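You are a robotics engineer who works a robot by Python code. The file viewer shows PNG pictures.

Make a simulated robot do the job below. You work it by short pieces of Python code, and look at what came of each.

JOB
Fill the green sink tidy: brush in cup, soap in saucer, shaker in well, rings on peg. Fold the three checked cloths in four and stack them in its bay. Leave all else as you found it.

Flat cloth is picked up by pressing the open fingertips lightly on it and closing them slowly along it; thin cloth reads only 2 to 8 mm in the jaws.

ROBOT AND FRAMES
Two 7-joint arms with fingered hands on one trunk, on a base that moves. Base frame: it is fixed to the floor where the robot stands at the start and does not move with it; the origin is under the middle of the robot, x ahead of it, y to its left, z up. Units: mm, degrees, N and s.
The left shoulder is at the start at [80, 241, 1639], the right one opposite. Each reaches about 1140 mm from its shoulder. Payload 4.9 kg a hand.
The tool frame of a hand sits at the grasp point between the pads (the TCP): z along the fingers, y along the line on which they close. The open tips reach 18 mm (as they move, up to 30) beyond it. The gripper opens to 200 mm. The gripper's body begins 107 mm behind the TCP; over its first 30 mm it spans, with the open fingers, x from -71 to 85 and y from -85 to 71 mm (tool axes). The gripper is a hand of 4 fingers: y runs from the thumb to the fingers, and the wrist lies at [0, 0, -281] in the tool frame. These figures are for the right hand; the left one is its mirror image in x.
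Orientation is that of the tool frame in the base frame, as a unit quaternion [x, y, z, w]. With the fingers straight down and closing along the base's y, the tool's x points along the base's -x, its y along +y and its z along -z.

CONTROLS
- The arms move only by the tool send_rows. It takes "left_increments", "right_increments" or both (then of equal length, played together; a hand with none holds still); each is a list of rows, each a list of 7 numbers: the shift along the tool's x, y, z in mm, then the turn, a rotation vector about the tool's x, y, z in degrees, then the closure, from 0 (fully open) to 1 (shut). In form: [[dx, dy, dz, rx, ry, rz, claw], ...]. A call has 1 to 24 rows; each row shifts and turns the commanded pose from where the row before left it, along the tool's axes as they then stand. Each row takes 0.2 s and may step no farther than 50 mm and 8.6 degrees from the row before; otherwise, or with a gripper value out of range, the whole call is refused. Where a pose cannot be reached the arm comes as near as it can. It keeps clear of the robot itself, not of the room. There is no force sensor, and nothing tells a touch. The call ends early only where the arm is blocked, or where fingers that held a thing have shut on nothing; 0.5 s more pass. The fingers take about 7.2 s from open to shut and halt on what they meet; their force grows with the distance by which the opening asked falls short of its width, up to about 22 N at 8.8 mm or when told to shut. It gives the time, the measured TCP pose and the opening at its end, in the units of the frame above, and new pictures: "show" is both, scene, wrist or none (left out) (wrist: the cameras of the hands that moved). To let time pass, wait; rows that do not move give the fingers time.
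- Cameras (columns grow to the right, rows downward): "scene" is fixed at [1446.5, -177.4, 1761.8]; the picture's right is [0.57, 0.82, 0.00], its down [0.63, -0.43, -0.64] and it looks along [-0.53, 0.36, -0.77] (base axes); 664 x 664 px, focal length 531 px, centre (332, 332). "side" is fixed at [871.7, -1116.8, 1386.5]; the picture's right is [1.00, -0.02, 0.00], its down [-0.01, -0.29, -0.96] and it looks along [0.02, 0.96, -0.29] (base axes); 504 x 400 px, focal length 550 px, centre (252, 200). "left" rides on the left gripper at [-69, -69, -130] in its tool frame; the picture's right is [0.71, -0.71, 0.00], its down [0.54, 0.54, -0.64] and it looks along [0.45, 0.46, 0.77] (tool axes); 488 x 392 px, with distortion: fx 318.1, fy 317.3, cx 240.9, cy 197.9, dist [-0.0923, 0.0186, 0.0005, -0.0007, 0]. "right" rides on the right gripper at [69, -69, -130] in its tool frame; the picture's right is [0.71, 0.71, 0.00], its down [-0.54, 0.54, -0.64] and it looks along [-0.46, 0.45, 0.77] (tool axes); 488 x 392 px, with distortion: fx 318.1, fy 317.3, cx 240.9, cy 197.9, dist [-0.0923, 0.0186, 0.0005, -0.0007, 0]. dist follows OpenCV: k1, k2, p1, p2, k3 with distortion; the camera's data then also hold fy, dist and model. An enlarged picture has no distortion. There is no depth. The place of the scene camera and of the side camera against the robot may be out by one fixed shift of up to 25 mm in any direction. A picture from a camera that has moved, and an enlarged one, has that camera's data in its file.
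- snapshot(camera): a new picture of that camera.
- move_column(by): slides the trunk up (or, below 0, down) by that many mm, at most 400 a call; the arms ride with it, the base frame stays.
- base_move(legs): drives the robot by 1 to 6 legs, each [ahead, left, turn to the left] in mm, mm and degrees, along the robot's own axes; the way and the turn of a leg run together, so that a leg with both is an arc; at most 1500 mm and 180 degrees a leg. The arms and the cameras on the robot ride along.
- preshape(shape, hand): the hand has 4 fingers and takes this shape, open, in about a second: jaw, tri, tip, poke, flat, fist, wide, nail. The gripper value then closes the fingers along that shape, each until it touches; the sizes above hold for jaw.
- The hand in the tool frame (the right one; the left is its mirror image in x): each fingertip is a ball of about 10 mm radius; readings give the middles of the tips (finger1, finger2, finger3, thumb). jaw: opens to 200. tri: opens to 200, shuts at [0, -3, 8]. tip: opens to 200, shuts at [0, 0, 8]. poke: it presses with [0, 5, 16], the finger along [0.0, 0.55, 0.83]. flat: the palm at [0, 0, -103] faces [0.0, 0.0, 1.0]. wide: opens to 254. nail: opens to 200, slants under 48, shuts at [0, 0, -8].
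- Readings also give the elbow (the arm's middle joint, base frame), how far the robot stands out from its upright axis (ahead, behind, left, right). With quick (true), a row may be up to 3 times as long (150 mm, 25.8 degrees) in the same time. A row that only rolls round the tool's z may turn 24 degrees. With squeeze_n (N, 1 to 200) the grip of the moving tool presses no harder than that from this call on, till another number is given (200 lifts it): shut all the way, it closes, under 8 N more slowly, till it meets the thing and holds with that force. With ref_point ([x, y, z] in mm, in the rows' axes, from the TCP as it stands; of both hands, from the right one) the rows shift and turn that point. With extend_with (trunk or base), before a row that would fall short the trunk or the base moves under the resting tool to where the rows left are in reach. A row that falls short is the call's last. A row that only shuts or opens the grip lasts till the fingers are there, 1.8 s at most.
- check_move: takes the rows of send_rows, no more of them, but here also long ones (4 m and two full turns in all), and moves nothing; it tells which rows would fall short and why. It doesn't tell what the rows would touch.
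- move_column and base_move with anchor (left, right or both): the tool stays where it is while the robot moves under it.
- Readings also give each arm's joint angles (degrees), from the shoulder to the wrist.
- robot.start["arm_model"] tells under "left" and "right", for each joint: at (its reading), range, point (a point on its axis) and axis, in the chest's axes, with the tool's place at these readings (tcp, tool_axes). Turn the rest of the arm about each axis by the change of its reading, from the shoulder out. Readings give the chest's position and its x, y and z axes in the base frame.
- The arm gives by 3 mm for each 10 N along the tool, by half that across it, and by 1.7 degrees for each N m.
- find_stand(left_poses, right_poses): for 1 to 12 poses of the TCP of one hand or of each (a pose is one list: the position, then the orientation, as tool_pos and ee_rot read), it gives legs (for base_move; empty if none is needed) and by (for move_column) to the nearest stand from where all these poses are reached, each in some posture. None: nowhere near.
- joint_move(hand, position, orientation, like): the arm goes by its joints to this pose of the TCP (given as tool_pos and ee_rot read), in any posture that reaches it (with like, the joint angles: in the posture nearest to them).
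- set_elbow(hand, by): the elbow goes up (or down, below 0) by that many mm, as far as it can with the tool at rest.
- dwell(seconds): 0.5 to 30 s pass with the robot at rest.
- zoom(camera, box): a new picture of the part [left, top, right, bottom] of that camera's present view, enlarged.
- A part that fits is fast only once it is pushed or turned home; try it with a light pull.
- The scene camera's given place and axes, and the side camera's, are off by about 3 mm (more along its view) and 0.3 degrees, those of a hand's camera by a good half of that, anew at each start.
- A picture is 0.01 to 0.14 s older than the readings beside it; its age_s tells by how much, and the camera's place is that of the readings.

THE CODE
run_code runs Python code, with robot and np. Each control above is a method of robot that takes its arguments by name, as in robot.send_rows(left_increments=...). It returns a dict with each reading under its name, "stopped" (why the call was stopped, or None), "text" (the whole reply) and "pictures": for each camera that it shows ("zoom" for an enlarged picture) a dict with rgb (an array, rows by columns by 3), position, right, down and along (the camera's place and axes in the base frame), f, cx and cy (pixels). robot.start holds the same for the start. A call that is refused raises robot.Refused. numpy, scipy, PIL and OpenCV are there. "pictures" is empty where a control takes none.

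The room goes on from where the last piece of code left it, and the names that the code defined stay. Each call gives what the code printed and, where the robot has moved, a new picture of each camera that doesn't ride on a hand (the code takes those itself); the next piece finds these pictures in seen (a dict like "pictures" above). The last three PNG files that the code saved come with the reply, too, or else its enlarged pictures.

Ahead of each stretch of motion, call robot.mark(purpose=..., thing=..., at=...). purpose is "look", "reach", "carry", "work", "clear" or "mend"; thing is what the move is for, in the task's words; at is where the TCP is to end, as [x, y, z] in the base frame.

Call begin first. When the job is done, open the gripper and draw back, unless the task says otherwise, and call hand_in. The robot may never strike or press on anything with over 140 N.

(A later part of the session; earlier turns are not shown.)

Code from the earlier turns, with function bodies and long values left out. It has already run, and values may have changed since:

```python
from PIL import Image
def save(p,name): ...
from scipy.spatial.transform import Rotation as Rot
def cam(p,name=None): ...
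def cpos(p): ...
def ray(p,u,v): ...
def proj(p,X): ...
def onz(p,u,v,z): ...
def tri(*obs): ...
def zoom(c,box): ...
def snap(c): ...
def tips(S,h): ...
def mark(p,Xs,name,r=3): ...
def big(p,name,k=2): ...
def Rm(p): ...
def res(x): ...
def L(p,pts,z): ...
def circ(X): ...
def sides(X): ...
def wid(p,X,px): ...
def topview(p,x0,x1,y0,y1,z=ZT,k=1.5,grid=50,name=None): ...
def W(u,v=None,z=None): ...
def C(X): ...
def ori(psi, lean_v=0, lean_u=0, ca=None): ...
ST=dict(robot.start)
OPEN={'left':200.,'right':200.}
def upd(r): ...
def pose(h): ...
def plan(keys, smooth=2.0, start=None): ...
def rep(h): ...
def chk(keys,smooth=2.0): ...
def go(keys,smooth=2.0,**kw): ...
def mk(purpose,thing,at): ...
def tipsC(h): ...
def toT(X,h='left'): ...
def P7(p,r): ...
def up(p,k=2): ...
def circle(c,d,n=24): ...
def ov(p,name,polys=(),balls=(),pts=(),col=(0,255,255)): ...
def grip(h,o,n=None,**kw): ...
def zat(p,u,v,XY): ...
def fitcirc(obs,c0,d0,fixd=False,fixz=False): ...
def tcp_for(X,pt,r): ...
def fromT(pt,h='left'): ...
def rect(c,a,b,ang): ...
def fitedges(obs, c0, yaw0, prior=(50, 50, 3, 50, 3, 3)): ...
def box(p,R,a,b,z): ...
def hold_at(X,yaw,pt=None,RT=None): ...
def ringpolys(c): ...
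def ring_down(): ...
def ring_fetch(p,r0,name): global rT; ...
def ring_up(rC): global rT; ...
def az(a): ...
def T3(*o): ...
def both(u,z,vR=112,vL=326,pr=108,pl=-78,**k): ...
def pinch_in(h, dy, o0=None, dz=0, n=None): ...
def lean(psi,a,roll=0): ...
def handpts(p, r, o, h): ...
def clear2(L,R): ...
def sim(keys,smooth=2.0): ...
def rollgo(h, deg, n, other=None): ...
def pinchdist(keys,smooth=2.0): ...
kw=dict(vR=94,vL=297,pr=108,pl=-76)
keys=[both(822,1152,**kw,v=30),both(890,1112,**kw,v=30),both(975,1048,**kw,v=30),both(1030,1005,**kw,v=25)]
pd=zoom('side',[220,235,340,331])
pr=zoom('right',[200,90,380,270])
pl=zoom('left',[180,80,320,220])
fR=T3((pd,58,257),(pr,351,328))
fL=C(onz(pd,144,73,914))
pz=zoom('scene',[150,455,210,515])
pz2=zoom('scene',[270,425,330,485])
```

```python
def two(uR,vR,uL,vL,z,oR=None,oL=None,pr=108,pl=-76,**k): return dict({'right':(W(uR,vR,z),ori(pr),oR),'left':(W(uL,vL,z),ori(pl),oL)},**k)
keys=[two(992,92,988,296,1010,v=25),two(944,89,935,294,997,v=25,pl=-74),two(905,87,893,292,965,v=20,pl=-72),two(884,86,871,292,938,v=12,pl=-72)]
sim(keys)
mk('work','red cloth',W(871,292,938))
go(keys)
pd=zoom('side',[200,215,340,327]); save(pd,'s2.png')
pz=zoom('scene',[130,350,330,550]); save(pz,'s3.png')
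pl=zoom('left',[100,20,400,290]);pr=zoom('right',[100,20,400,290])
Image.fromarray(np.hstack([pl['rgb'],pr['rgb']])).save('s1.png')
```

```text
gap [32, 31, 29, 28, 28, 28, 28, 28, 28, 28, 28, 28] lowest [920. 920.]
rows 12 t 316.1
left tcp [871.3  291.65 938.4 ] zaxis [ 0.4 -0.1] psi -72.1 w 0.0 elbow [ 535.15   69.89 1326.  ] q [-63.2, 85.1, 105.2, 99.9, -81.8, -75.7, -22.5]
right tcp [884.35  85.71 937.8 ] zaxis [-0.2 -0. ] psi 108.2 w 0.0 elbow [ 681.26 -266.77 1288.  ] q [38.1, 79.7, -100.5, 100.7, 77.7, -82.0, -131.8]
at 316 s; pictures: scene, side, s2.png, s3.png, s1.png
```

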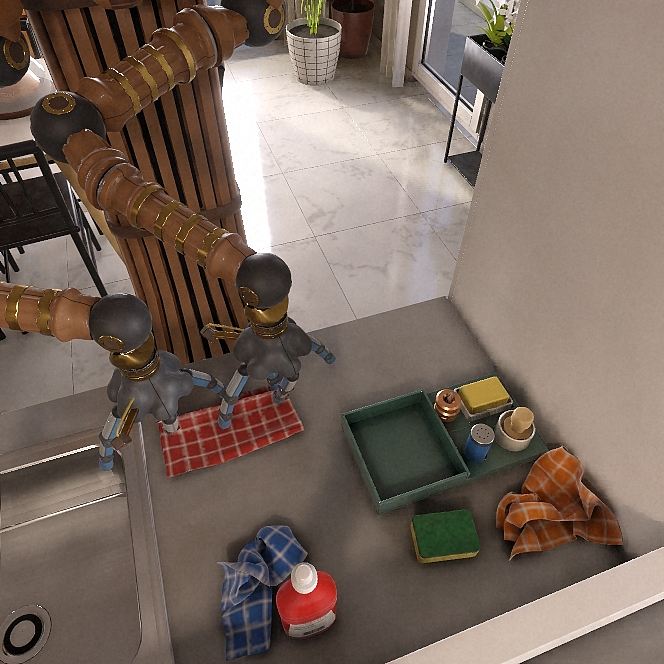

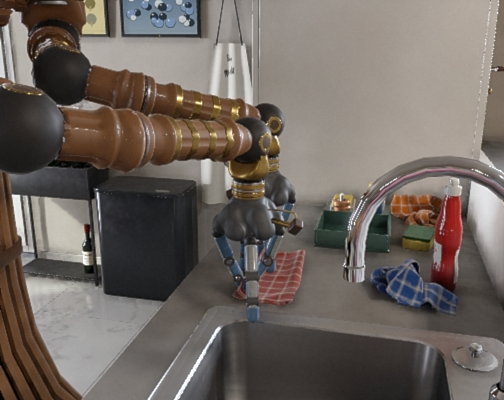

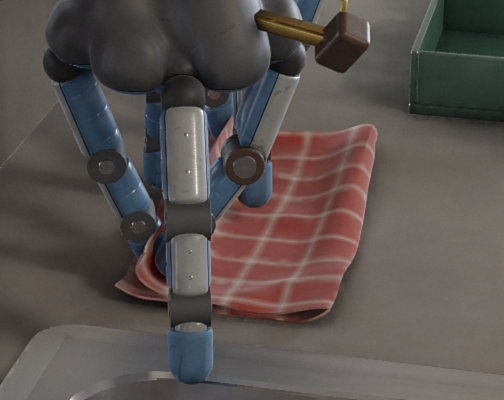

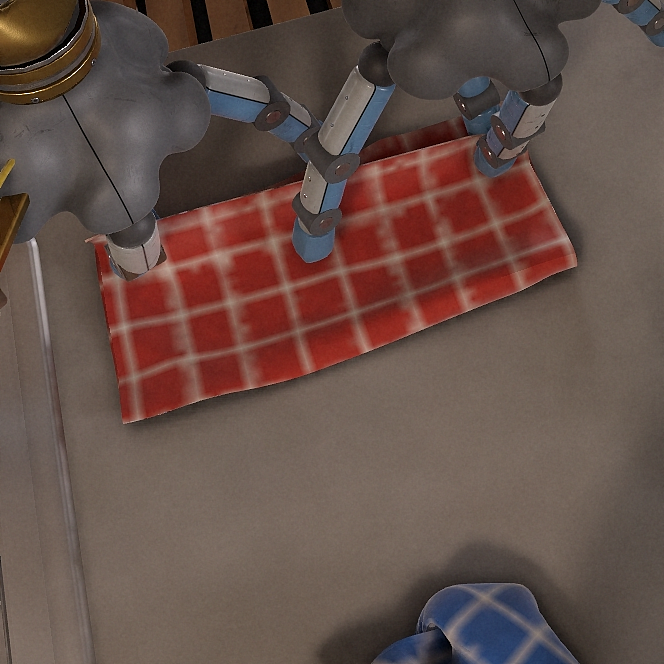

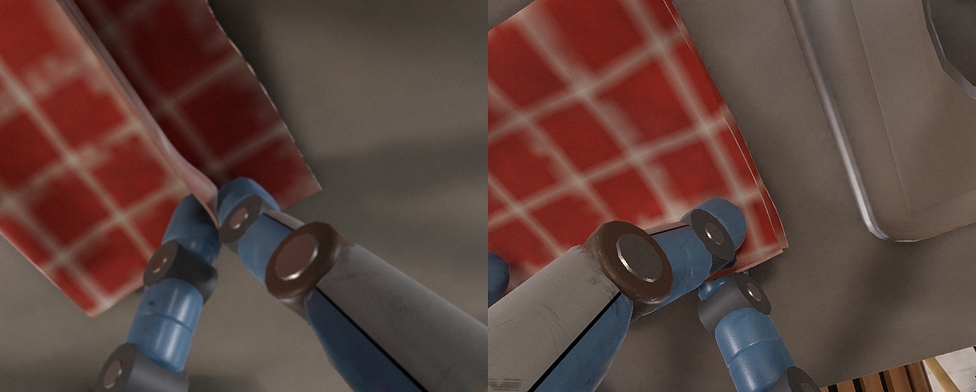

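```python
print(C(onz(pl,321,189,914)),C(onz(pl,205,0,914)),C(onz(pl,90,317,920)),C(onz(pl,0,228,920)))
print(C(onz(pr,788-488,248,917)),C(onz(pr,680-488,0,914)))
print([np.round(C(onz(pz,*a,916)),1) for a in[(124,422),(576,265),(530,155),(463,117)]])
print(tipsC('left'),tipsC('right'))
```

```text
[836.02 303.2  914.  ] [845.29 224.06 914.  ] [962.07 317.24 920.  ] [960.94 256.98 920.  ]
[851.58  67.74 917.  ] [954.35  63.07 914.  ]
[array([968.8,  66.3, 916. ]), array([958.1, 312.7, 916. ]), array([881.4, 308.9, 916. ]), array([843.4, 279.4, 916. ])]
[[906.47 182.35 932.54]
 [882.19 288.09 926.77]
 [834.24 406.71 933.24]
 [867.82 290.28 927.68]] [[920.89 -25.23 931.99]
 [872.82  96.65 926.82]
 [848.21 194.99 932.01]
 [883.35  85.17 931.4 ]]
at 316 s; pictures: none, as the robot has not moved
```

```python
mk('work','red cloth',W(864,290,938))
go([two(879,86,864,289.5,937.5,v=8,pl=-72)],smooth=1.0)
mk('clear','red cloth',W(830,290,985))
go([two(866,82,851,286,937.5,30,30,pl=-72,n=7),two(866,82,851,286,937.5,30,30,pl=-72,n=1),two(835,75,822,282,955,30,30,pl=-72,v=15),two(815,50,815,290,1000,30,34,pr=100,pl=-60,v=25)],smooth=1.0)
pd=zoom('side',[200,215,340,327]); save(pd,'s2.png')
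pz=zoom('scene',[130,350,330,550]); save(pz,'s3.png')
pl=zoom('left',[100,20,400,290]);pr=zoom('right',[100,20,400,290])
Image.fromarray(np.hstack([pl['rgb'],pr['rgb']])).save('s1.png')
```

```text
rows 2 t 316.8
left tcp [864.03 289.8  937.7 ] zaxis [-0.3 -0.2] psi -72.1 w 0.0 elbow [ 531.54   67.89 1326.  ] q [-63.7, 85.1, 105.4, 100.6, -81.8, -76.2, -22.6]
right tcp [879.1   86.37 937.6 ] zaxis [ 0. -0.] psi 107.6 w 0.0 elbow [ 679.58 -268.25 1287.  ] q [38.4, 79.6, -100.6, 101.6, 77.4, -82.1, -130.6]
rows 14 t 320.1
left tcp [815.13 289.95 998.8 ] zaxis [ 0.2 -0.1] psi -59.9 w 32.8 elbow [ 493.89   42.27 1367.  ] q [-69.6, 90.1, 102.6, 111.6, -84.9, -78.3, -14.4]
right tcp [815.25  49.18 999.9 ] zaxis [0.1 0.1] psi 100.2 w 29.2 elbow [ 645.13 -325.11 1316.  ] q [46.9, 83.1, -97.7, 116.1, 80.2, -86.2, -118.2]
at 320 s; pictures: scene, side, s2.png, s3.png, s1.png
```

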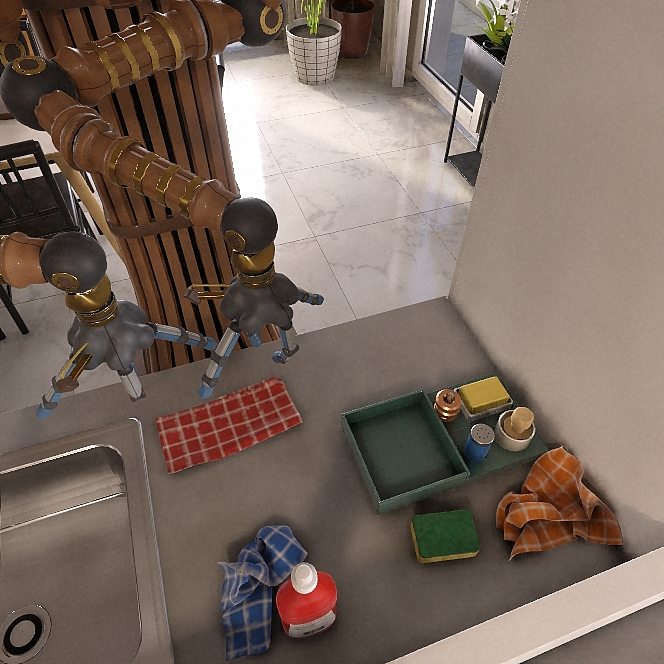

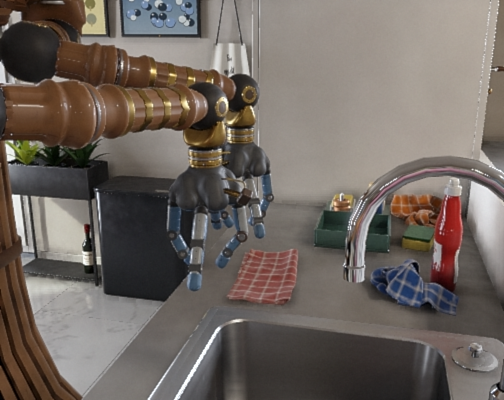

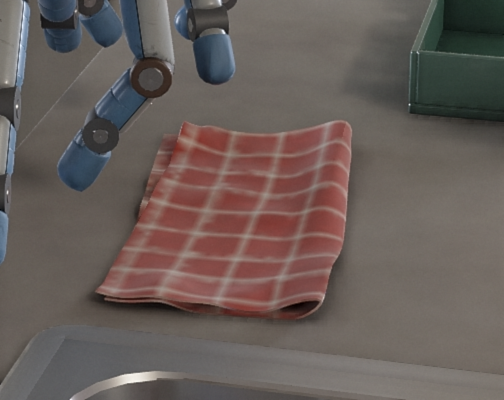

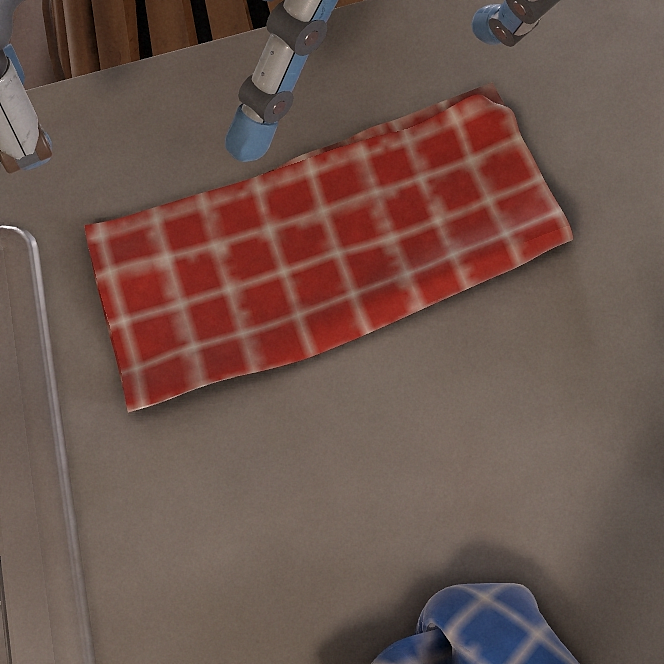

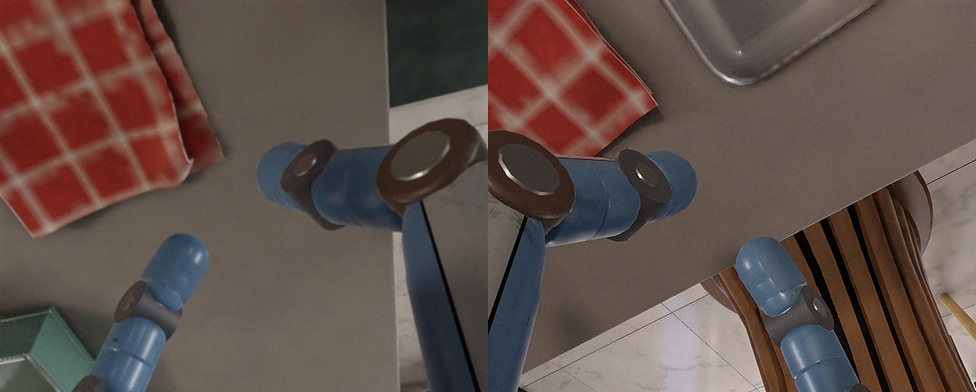

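```python
pa=zoom('scene',[140,410,210,480]);save(pa,'s1.png')
pb=zoom('scene',[250,365,320,435]);save(pb,'s2.png')
pc=zoom('side',[222,275,302,315]);pe=zoom('left',[90,100,260,200])
print(pc['rgb'].shape,pe['rgb'].shape)
w=max(pc['rgb'].shape[1],pe['rgb'].shape[1])
Image.fromarray(np.vstack([np.pad(a['rgb'],((0,0),(0,w-a['rgb'].shape[1]),(0,0))) for a in(pc,pe)])).save('s3.png')
```

```text
(400, 504, 3) (392, 488, 3)
at 320 s; pictures: s1.png, s2.png, s3.png
```

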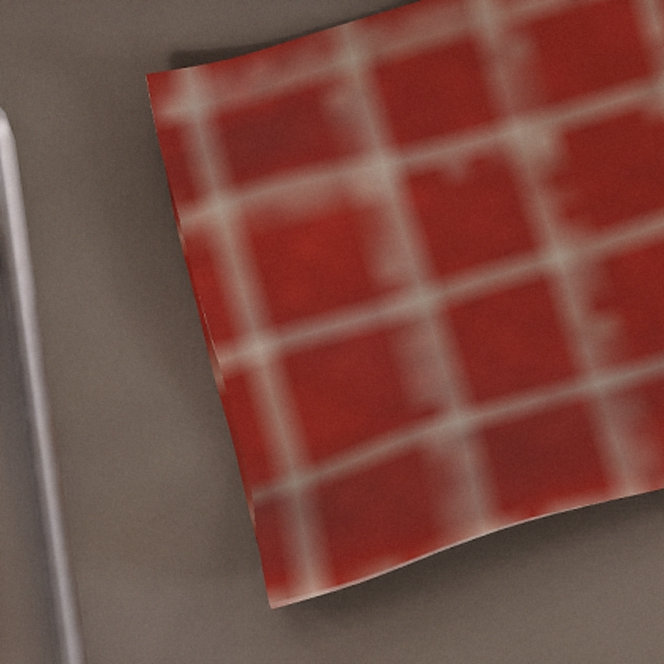

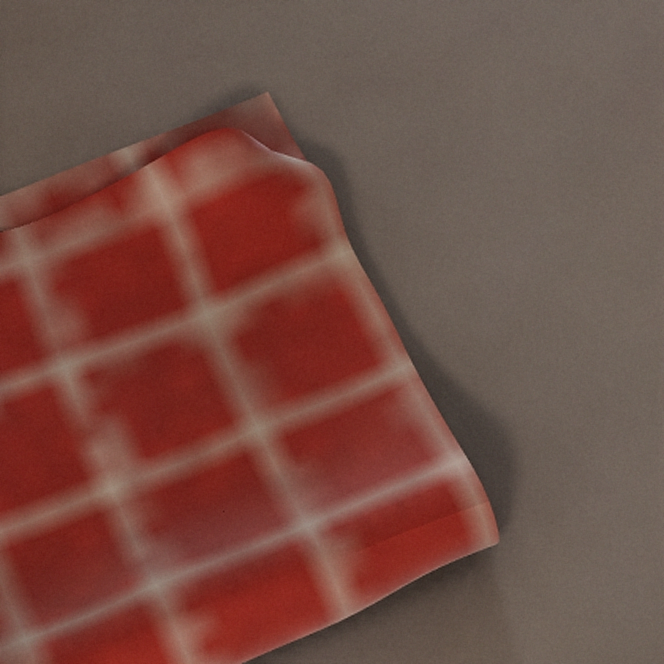

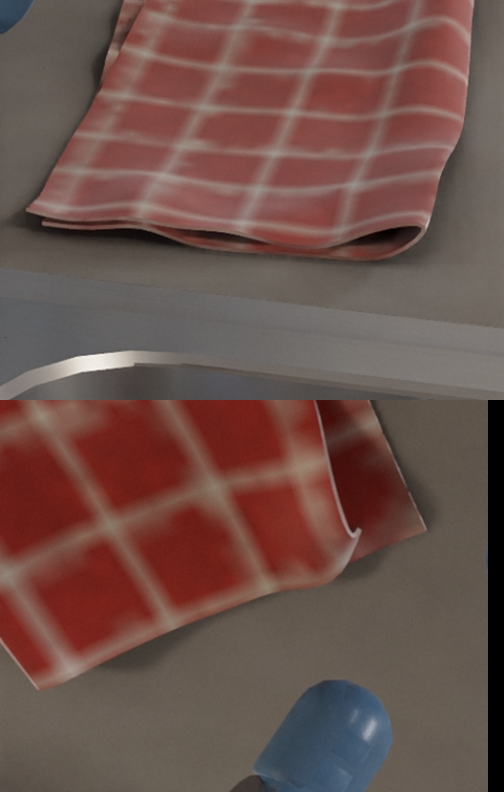

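```python
for a,z in[((147,73),920),((222,385),913),((272,607),918)]: print(C(onz(pa,*a,z)))
for a,z in[((268,92),913),((385,315),915),((498,543),920)]: print(C(onz(pb,*a,z)))
e=C(onz(pa,215,362,913));print(e)
uM=float(e[0]);vE=float(e[1])
keys=[{'right':(W(uM-25,vE+15,985),ori(30),40),'left':(W(820,370,1040),ori(-20),40),'v':30},{'right':(W(uM,vE+21,950),ori(2,1.0),40),'left':(W(840,420,1060),ori(0),40),'v':25},{'right':(W(uM,vE+21,938),ori(2,1.0),40),'v':10}]
sim(keys)
```

```text
[846.88  62.7  920.  ]
[914.55  66.22 913.  ]
[964.91  69.49 918.  ]
[822.84 302.43 913.  ]
[884.6  309.73 915.  ]
[944.7  315.05 920.  ]
[909.33  65.63 913.  ]
gap [52, 47, 37, 28, 24, 36, 60, 90, 112, 123, 139, 160, 178, 189, 193, 193] lowest [982. 919.]
at 320 s; pictures: none, as the robot has not moved
```

```python
ax=az(95) if False else np.array([np.cos(np.radians(95)),np.sin(np.radians(95))])
E=np.array([906,65.5]);c=E+21*ax
keys=[{'right':(W(c[0]-35,c[1]-15,990),ori(35),40),'left':(W(820,385,1030),ori(-20),40),'v':32},{'right':(W(*c,950),ori(5,1.0),40),'left':(W(850,450,1050),ori(5),40),'v':25},{'right':(W(*c,929.0),ori(5,1.0),40),'v':9}]
sim(keys)
mk('reach','red cloth',W(*c,929))
go(keys)
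print(tipsC('right'),ST['right_fingertips'])
pr=zoom('right',[100,20,400,290]);save(pr,'s1.png')
pd=zoom('side',[200,235,320,331]); save(pd,'s2.png')
```

```text
gap [52, 49, 42, 35, 36, 52, 77, 109, 136, 151, 171, 183, 198, 208, 213, 215, 215] lowest [982. 910.]
rows 17 t 323.8
left tcp [ 848.94  450.06 1051.2 ] zaxis [-0.3  0.2] psi 4.8 w 37.8 elbow [ 603.62  123.43 1394.  ] q [-52.2, 93.2, 98.0, 110.0, -90.3, -81.4, 35.4]
right tcp [903.88  87.01 929.9 ] zaxis [-0.   0.9] psi 5.1 w 39.4 elbow [ 671.65 -257.95 1240.  ] q [37.9, 72.8, -94.3, 96.8, 72.7, -87.3, -33.3]
[[ 759.35   74.03  942.61]
 [ 901.21  115.71  922.46]
 [1049.13   99.63  943.28]
 [ 906.94   58.6   921.44]] [[145.1, 0.2, -12.8], [0.1, 28.7, 7.9], [-145.8, -0.2, -13.3], [-0.5, -28.7, 8.0]]
at 324 s; pictures: scene, side, s1.png, s2.png
```

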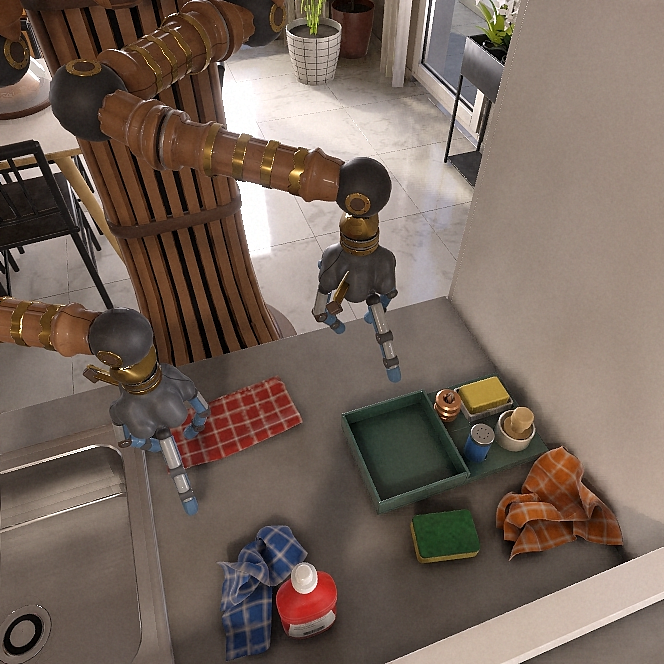

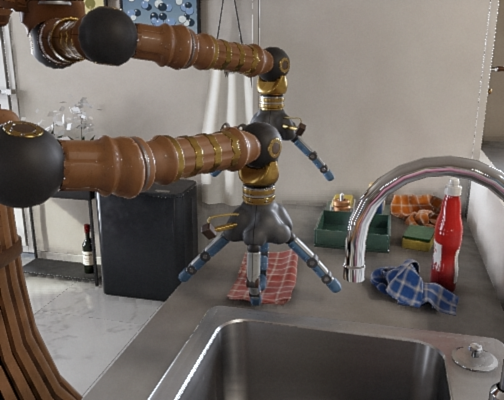

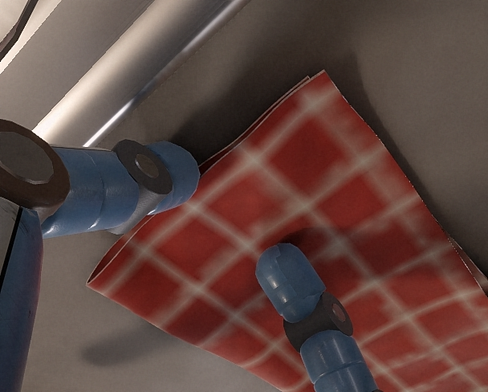

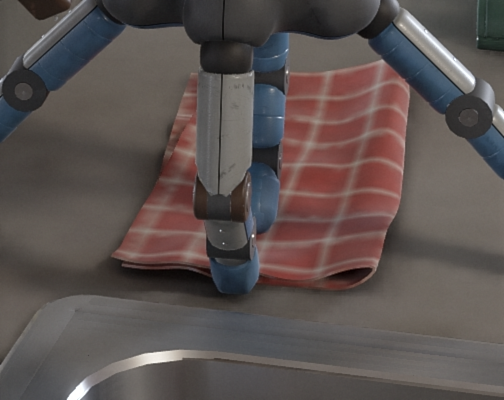

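```python
def pinch_in(h,dy,n=7,dz=0):
    rows=[[0,dy/n,dz/n,0,0,0,1.0] for i in range(n)]+[[0,0,0,0,0,0,1.0]]
    r=upd(robot.send_rows(**{h+'_increments':rows}));OPEN[h]=0
    print('pinch',r['stopped'],ST['clock'],ST[h+'_grip_width'],ST[h+'_fingertips']);rep(h);return r
mk('reach','red cloth',W(*(c+19*ax),929))
pinch_in('right',19,7,0.3)
print(tipsC('right'))
pr=zoom('right',[100,20,400,290]);save(pr,'s1.png')
pd=zoom('side',[200,235,320,331]); save(pd,'s2.png')
pz=zoom('scene',[130,350,330,550]); save(pz,'s3.png')
```

```text
pinch None 325.9 0.0 [[144.6, 0.2, -10.6], [-0.2, 11.9, 9.5], [-144.9, 0.1, -12.1], [0.1, -9.8, 11.1]]
right tcp [902.16 105.39 932.  ] zaxis [0.1 0.9] psi 5.1 w 0.0 elbow [ 678.72 -245.71 1239.  ] q [36.0, 72.6, -93.8, 96.5, 72.4, -87.7, -31.8]
[[ 758.11   92.49  942.22]
 [ 901.31  117.41  922.7 ]
 [1046.46  118.24  944.48]
 [ 902.95   95.8   920.74]]
at 327 s; pictures: scene, side, s1.png, s2.png, s3.png
```

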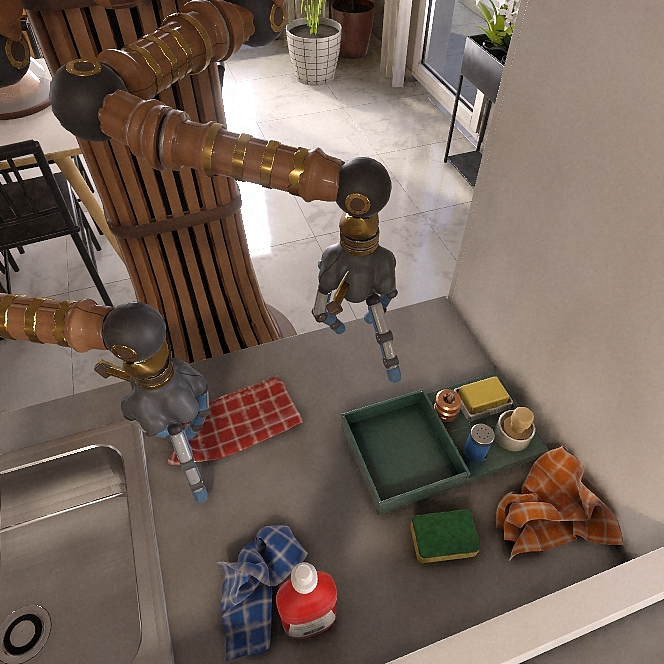

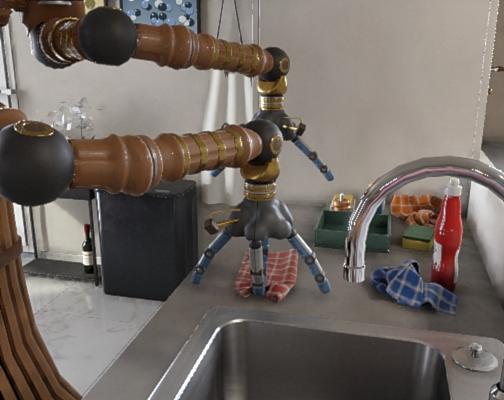

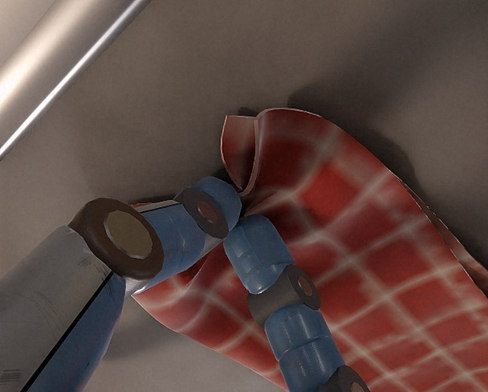

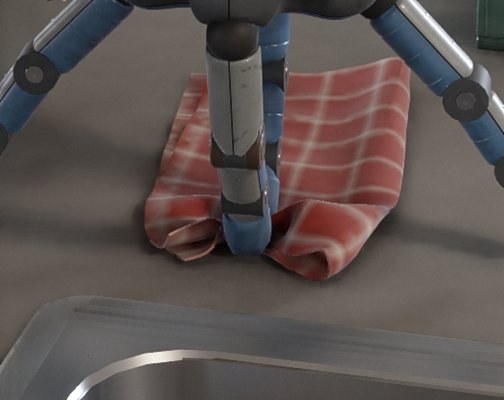

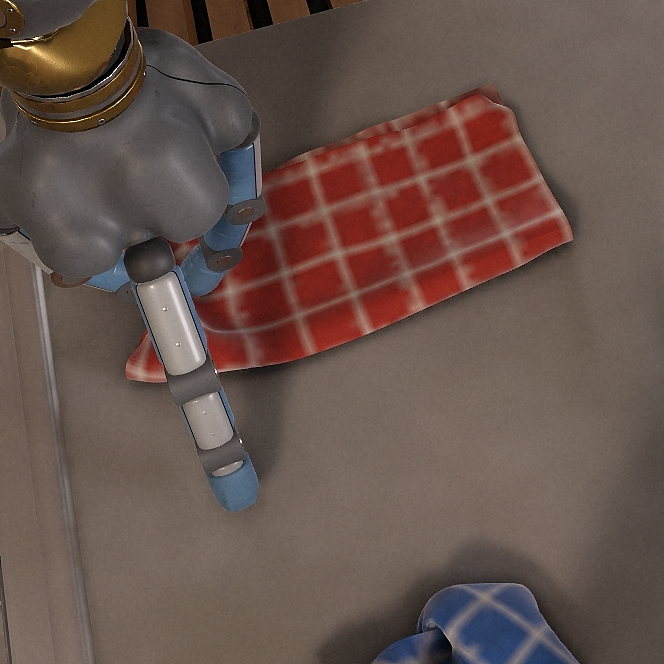

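```python
mk('work','red cloth',W(905,105,1140))
go([{'right':(W(902,106,945),ori(5,0.5),None),'v':8},{'right':(W(903,115,1030),ori(4),None),'v':22},{'right':(W(905,110,1140),ori(2),None),'v':25}])
print(ST['right_fingertips'])
pr=zoom('right',[100,20,400,290]);save(pr,'s1.png')
pd=zoom('side',[180,170,340,298]); save(pd,'s2.png')
pz=zoom('scene',[90,320,290,520]); save(pz,'s3.png')
```

```text
rows 12 t 329.6
right tcp [ 904.42  109.72 1136.9 ] zaxis [0.1 0.4] psi 2.0 w 0.0 elbow [ 702.23 -244.58 1348.  ] q [34.2, 85.5, -80.4, 99.7, 86.9, -100.1, -25.2]
[[116.1, -0.4, 5.8], [-0.2, 11.9, 9.5], [-115.8, 0.1, 6.6], [0.3, -7.6, 10.7]]
at 330 s; pictures: scene, side, s1.png, s2.png, s3.png
```

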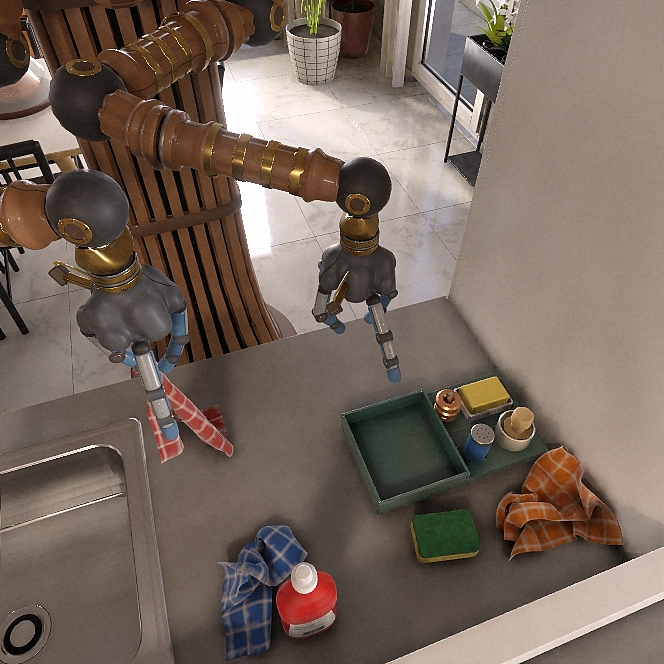

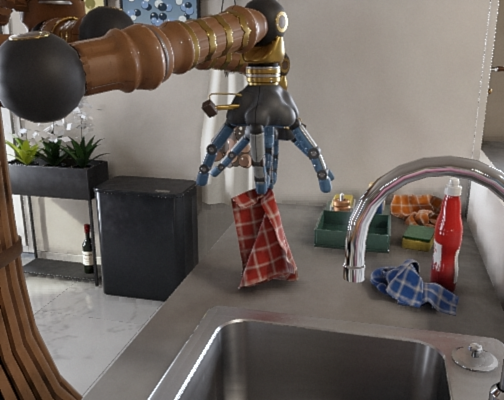

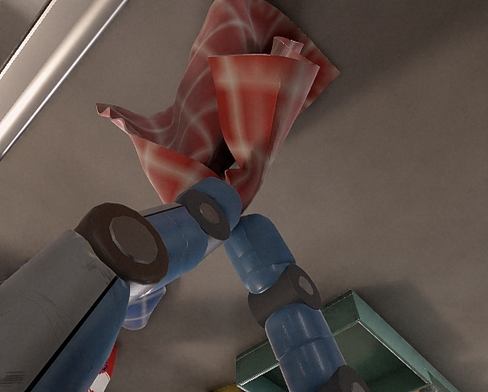

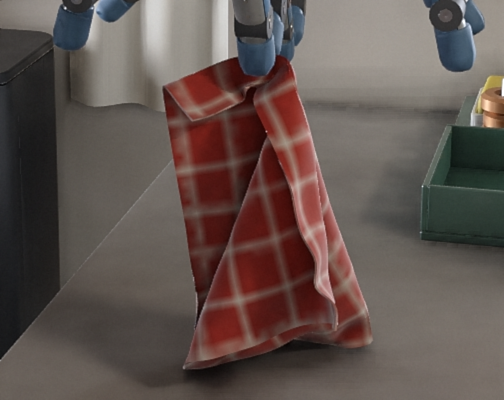

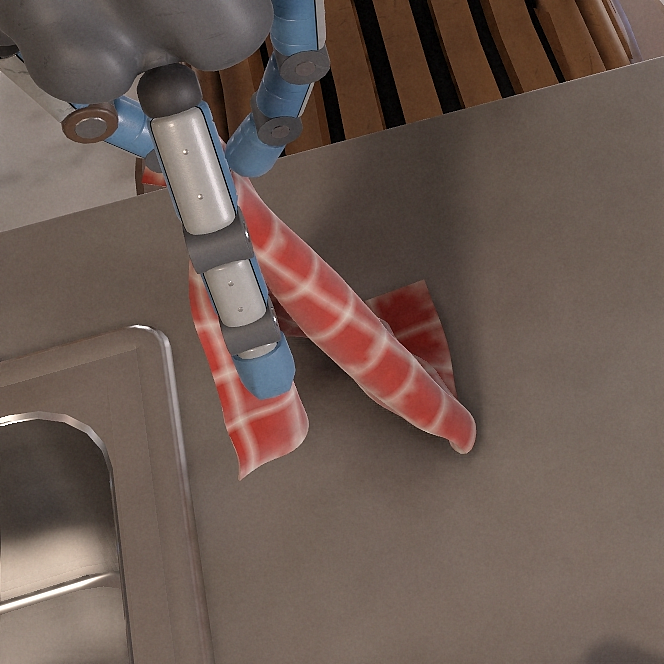

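```python
keys=[{'right':(W(890,130,1285),ori(20),None),'left':(W(860,400,1140),lean(-60,50),56),'v':25}]
sim(keys)
mk('mend','red cloth',W(890,130,1285))
go(keys)
robot.dwell(seconds=0.5)
pr=zoom('right',[100,0,400,270]);save(pr,'s1.png')
pd=zoom('side',[160,100,370,268]); save(pd,'s2.png')
pz=zoom('scene',[70,250,290,470]); save(pz,'s3.png')
```

```text
gap [173, 167, 161, 158, 157, 159, 164, 170, 162, 149, 138, 131, 129] lowest [1025. 1122.]
rows 13 t 333.6
left tcp [ 860.61  399.56 1140.6 ] zaxis [ 22.9 -41.2] psi -59.7 w 53.8 elbow [ 659.6   227.47 1505.  ] q [-37.0, 108.8, 110.6, 122.5, -66.8, -104.3, -55.9]
right tcp [ 890.37  130.49 1285.2 ] zaxis [-0.2 -0.1] psi 19.9 w 0.0 elbow [ 699.69 -223.52 1480.  ] q [32.0, 102.4, -77.5, 95.4, 103.8, -101.2, -41.9]
at 335 s; pictures: scene, side, s1.png, s2.png, s3.png
```

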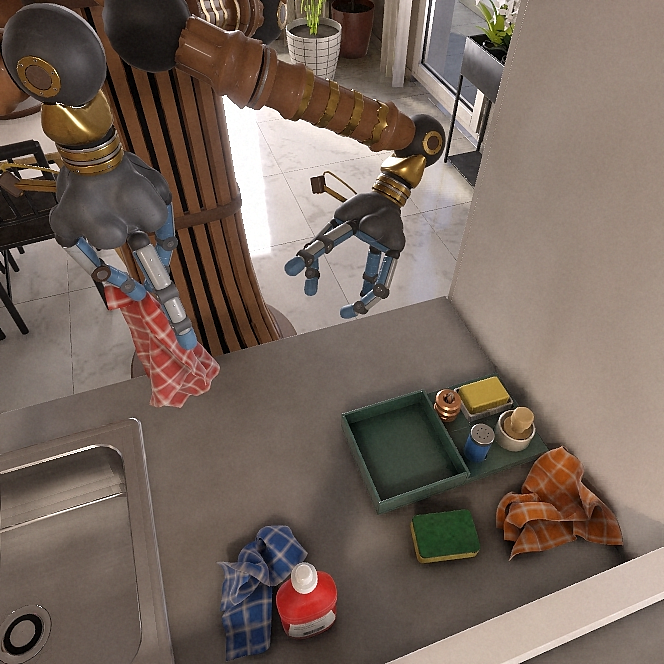

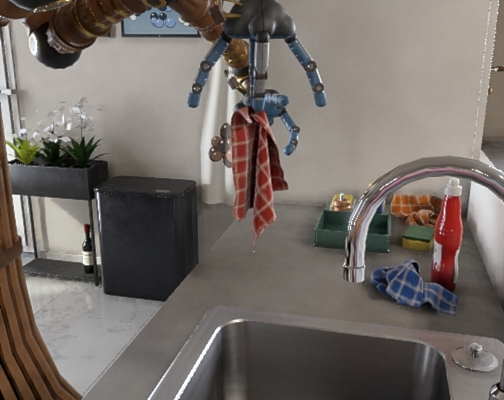

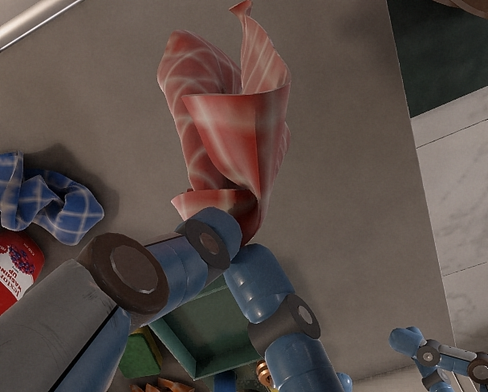

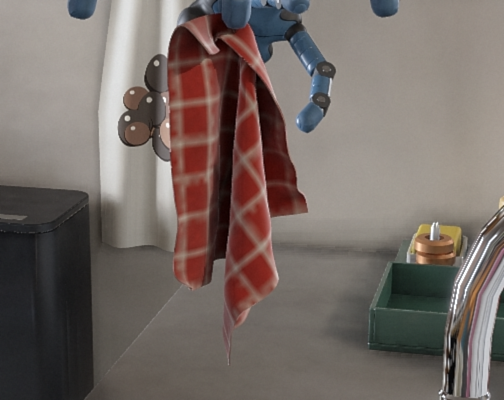

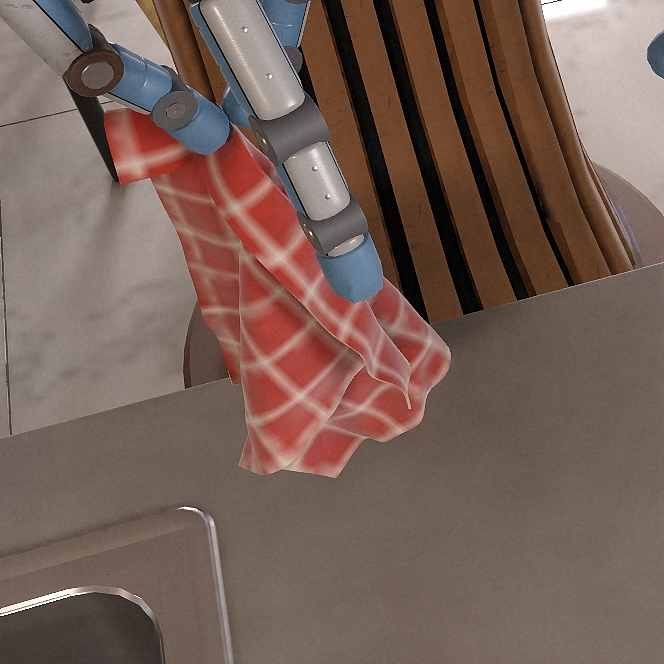

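```python
b0=T3((pd,307,212),(pz,409,408))
pd2=zoom('side',[255,145,315,193]); save(pd2,'s2.png')
pz2=zoom('scene',[160,325,230,395]); save(pz2,'s3.png')
pl=snap('left');print(proj(pl,W(*b0)))
pr2=snap('right');print(proj(pr2,W(*b0)));ov(up(pr2,2),'s1.png',pts=[W(*b0)])
```

```text
[ 942.6   171.42 1107.69] [0.6, 0.6]
[167.25 -88.91]
[212.62 125.65]
at 338 s; pictures: s2.png, s3.png, s1.png
```

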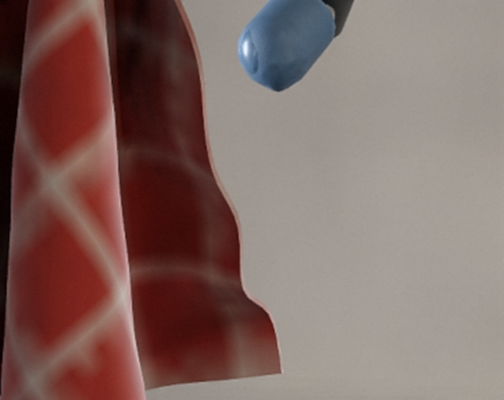

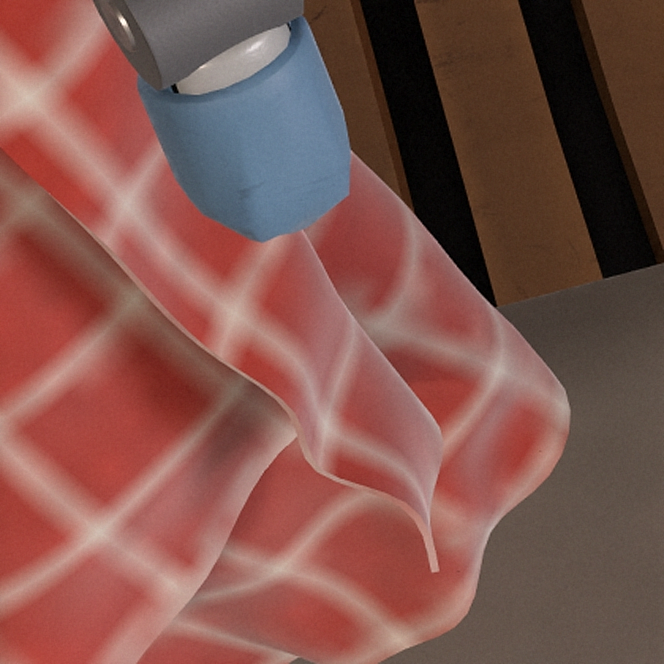

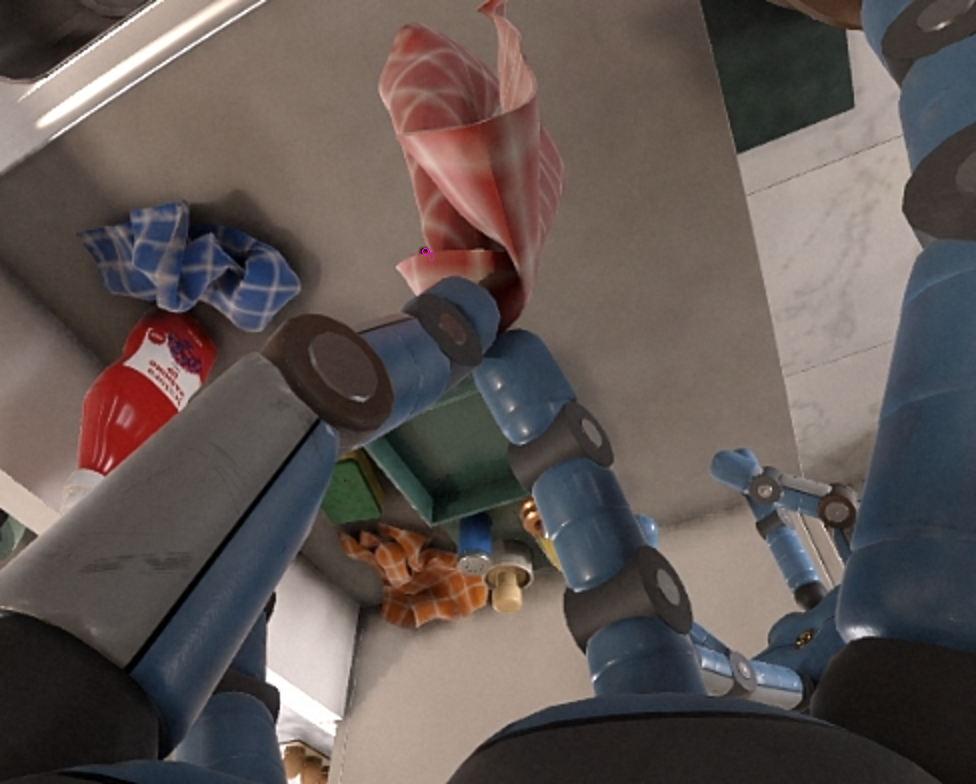

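```python
keys=[{'right':(W(925,110,1285),ori(115),None),'left':(W(865,285,1165),lean(-72,55),50),'v':25}]
sim(keys)
mk('mend','red cloth',W(865,285,1165))
go(keys)
robot.dwell(seconds=1.0)
pl=zoom('left',[120,0,370,200]);save(pl,'s1.png')
pd=zoom('side',[190,120,350,248]); save(pd,'s2.png')
pz=zoom('scene',[90,290,250,450]); save(pz,'s3.png')
```

```text
gap [127, 124, 122, 104, 85, 67, 50, 33, 18, 4, -7, -11, -11, -10] lowest [1027. 1267.]
rows 14 t 341.8
left tcp [ 862.56  286.41 1165.  ] zaxis [ 14.8 -52.3] psi -73.0 w 49.1 elbow [ 627.06  186.65 1523.  ] q [-43.8, 111.2, 113.6, 119.0, -66.8, -107.1, -58.1]
right tcp [ 927.51  108.14 1287.1 ] zaxis [0.2 0.4] psi 113.6 w 0.0 elbow [ 700.47 -226.42 1474.  ] q [32.3, 101.4, -77.5, 90.1, 101.6, -101.9, -141.3]
at 344 s; pictures: scene, side, s1.png, s2.png, s3.png
```

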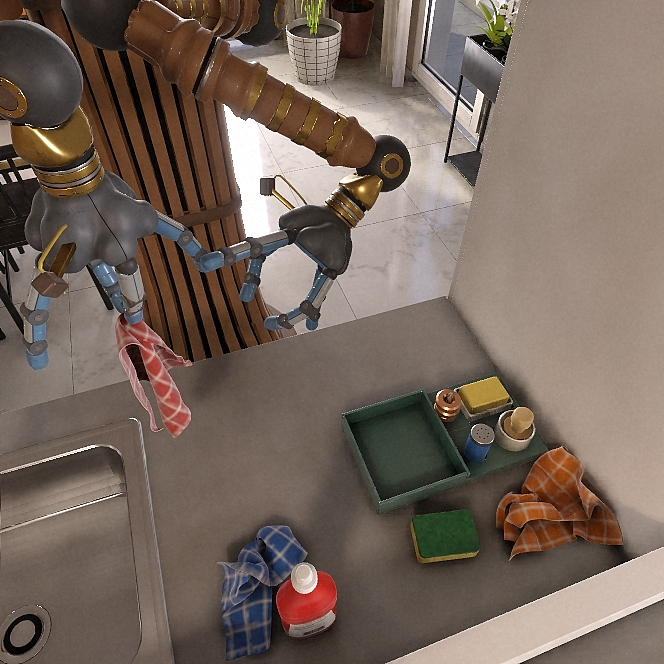

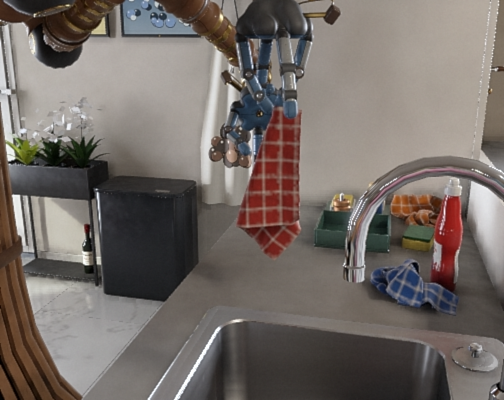

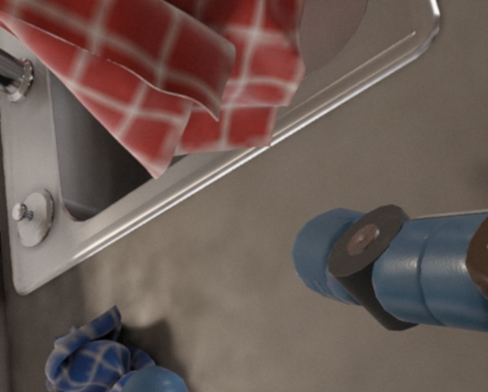

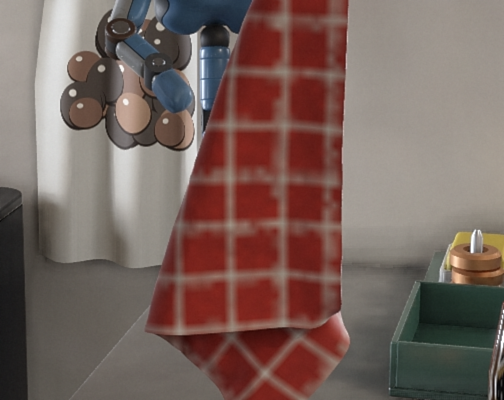

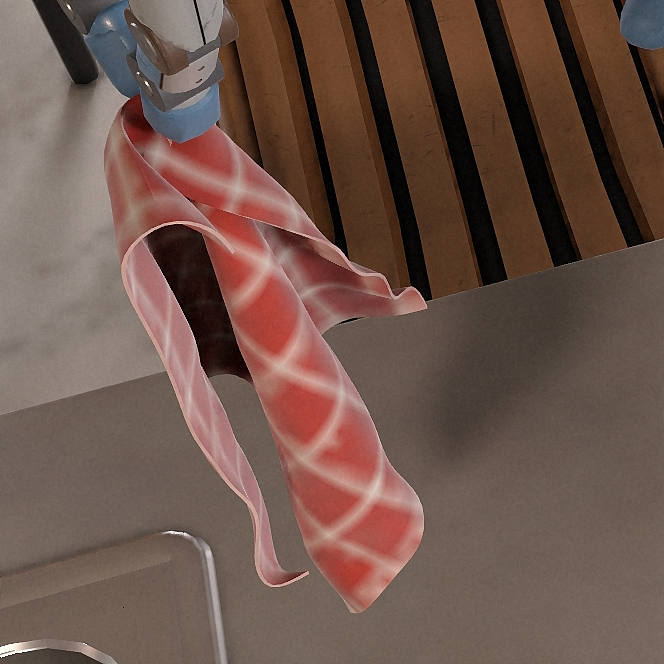

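```python
def simq(keys,smooth=2.0):
    rows,_,_=plan(keys,smooth);cur={h:[*pose(h),OPEN[h]] for h in('left','right')};out=[]
    for i in range(len(next(iter(rows.values())))):
        for h in rows:
            w=rows[h][i];p,r,_=cur[h];cur[h]=[p+r.apply(w[:3]),r*Rot.from_rotvec(np.radians(w[3:6])),200*(1-w[6])]
        out.append(clear2(cur['left'],cur['right']))
    return np.array(out)
def sgo(keys,smooth=2.0,mingap=12,skip=0,**kw):
    o=simq(keys,smooth);print('gap',np.round(o[:,0]).astype(int).tolist(),'lowest',np.round(o[:,1:].min(0)))
    if o[skip:,0].min()<mingap: raise RuntimeError('hands too close, not moved')
    return go(keys,smooth,**kw)
print(tipsC('left'),tipsC('right'))
b0=T3((pl,218,120),(pz,427,308))
pl2=zoom('left',[170,0,290,96]);save(pl2,'s1.png')
pz2=zoom('scene',[145,330,205,390]); save(pz2,'s3.png')
```

```text
[[ 875.44  216.19 1290.54]
 [ 898.57  289.73 1160.78]
 [ 839.2   370.71 1052.56]
 [ 830.22  270.09 1160.06]] [[ 974.38    1.96 1280.7 ]
 [ 916.56  103.63 1277.53]
 [ 890.27  208.04 1277.09]
 [ 934.64  110.99 1276.44]]
[ 894.52  159.77 1103.39] [0.2, 0.2]
at 346 s; pictures: s1.png, s3.png
```

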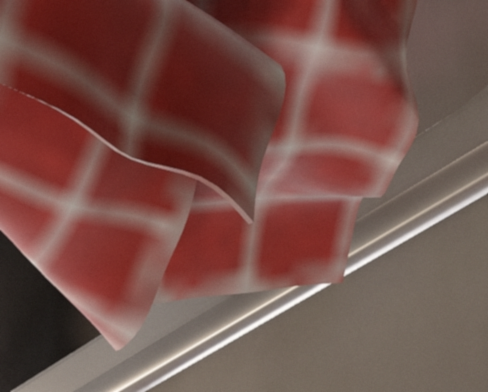

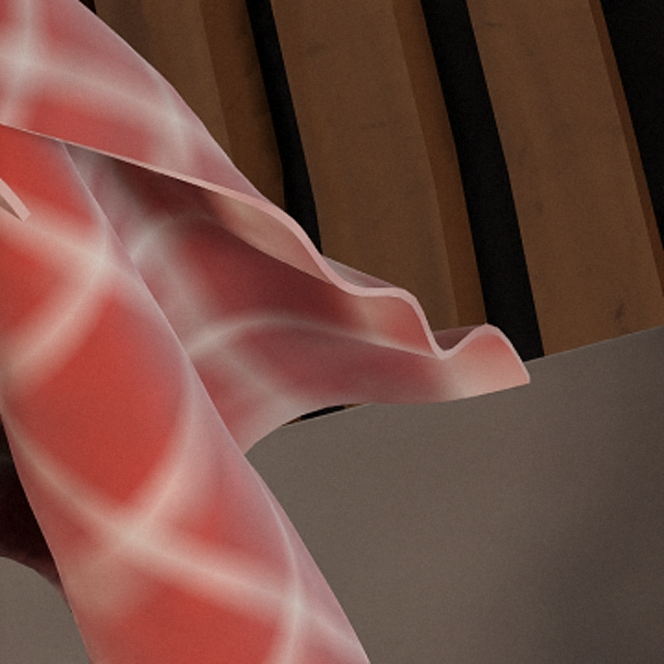

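```python
def epi(pa,uv,pb,cands):
    # best match of a point in pa along a polyline in pb
    best=None
    for a,b in zip(cands[:-1],cands[1:]):
        for t in np.linspace(0,1,30):
            q=np.array(a)*(1-t)+np.array(b)*t;X,e=tri((pa,*uv),(pb,*q))
            if best is None or max(e)<best[0]: best=(max(e),C(X),q)
    print(np.round(best[0],1),best[1],best[2]);return best[1]
b0=T3((pl2,251,221),(pz2,528,382))
topE=[(528,382),(490,325),(443,355),(410,293),(350,290),(290,220),(230,190),(0,125)]
botE=[(528,382),(440,400),(350,405),(285,425),(245,455)]
b1=epi(pl2,(195,176),pz2,topE);b2=epi(pl2,(125,155),pz2,topE);b3=epi(pl2,(0,85),pz2,topE)
b4=epi(pl2,(268,150),pz2,botE);b5=epi(pl2,(285,75),pz2,botE)
```

```text
[ 893.59  158.94 1102.06] [0.7, 0.7]
0.0 [ 895.83  154.22 1117.  ] [470.55 337.41]
0.1 [ 904.42  150.51 1127.98] [437.31 344.31]
0.0 [ 912.58  144.63 1152.68] [362.41 290.62]
0.1 [ 888.51  141.41 1098.19] [399.66 402.24]
0.0 [ 884.53  120.23 1091.56] [254.66 447.76]
at 346 s; pictures: none, as the robot has not moved
```

```python
g=np.array([896.4,135.5,1114.]);rL=lean(-82,60,-14);pL=W(*g)-rL.apply([0,0,10])
print(C(pL+rL.apply([-146,0,-13])),C(pL+lean(-82,60,14).apply([-146,0,-13])))
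keys=[{'left':(W(852,285,1160),lean(-76,56,-10),50),'v':20},{'left':(W(875,215,1128),rL,46),'v':28},{'left':(pL,rL,36),'v':20}]
o=simq(keys);print(np.round(o[:,0]));chk(keys)
```

```text
[ 938.46   90.   1248.18] [ 868.51   80.17 1248.18]
[-10. -10.  -5.   4.  16.  23.  11.   8.  14.  15.]
rows 10
every row is in reach
left fingertips at the last pose, as now bent (base frame): [[939.0, -156.0, 1252.0], [938.0, -100.0, 1103.0], [876.0, -9.0, 1003.0], [870.0, -101.0, 1120.0]]
at 349 s; pictures: scene, side
```

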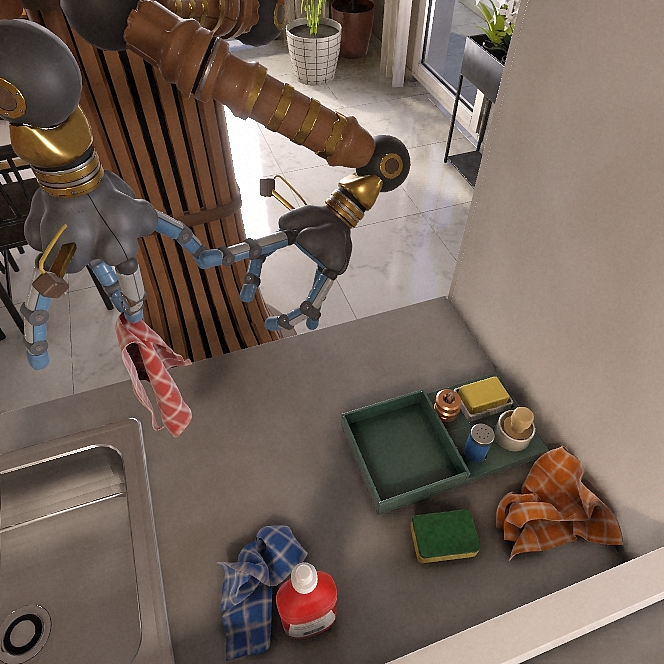

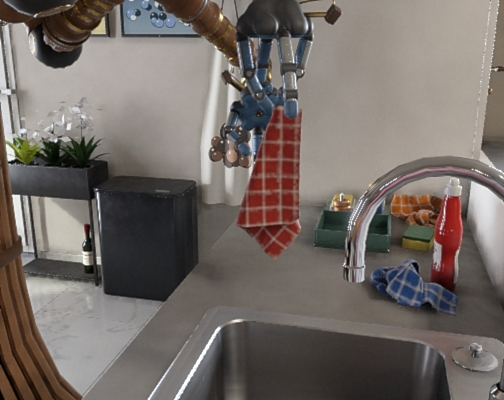

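```python
rL=lean(-82,60,14);pL=W(*(g+[-6,2,-2]))-rL.apply([0,0,10])
keys=[{'left':(W(852,288,1163),lean(-76,56,10),50),'v':20},{'left':(W(868,215,1126),rL,46),'v':28},{'left':(pL,rL,36),'v':20}]
mk('mend','red cloth',pL)
sgo(keys,mingap=6,skip=1)
rep('right')
pl=zoom('left',[100,20,400,290]);ov(pl,'s1.png',pts=[W(*g),W(*b0)],balls=tips(ST,'left')[[1,3]])
pz=zoom('scene',[120,310,230,420]); ov(pz,'s3.png',pts=[W(*g),W(*b0)])
```

```text
gap [-8, 4, 16, 21, 29, 34, 37, 41, 38, 35] lowest [ 990. 1269.]
Traceback (most recent call last):
  File "code136", line 4, in <module>
    sgo(keys,mingap=6,skip=1)
    ~~~^^^^^^^^^^^^^^^^^^^^^^
  File "code133", line 10, in sgo
    if o[skip:,0].min()<mingap: raise RuntimeError('hands too close, not moved')
                                ^^^^^^^^^^^^^^^^^^^^^^^^^^^^^^^^^^^^^^^^^^^^^^^^
RuntimeError: hands too close, not moved
at 349 s; pictures: none, as the robot has not moved
```

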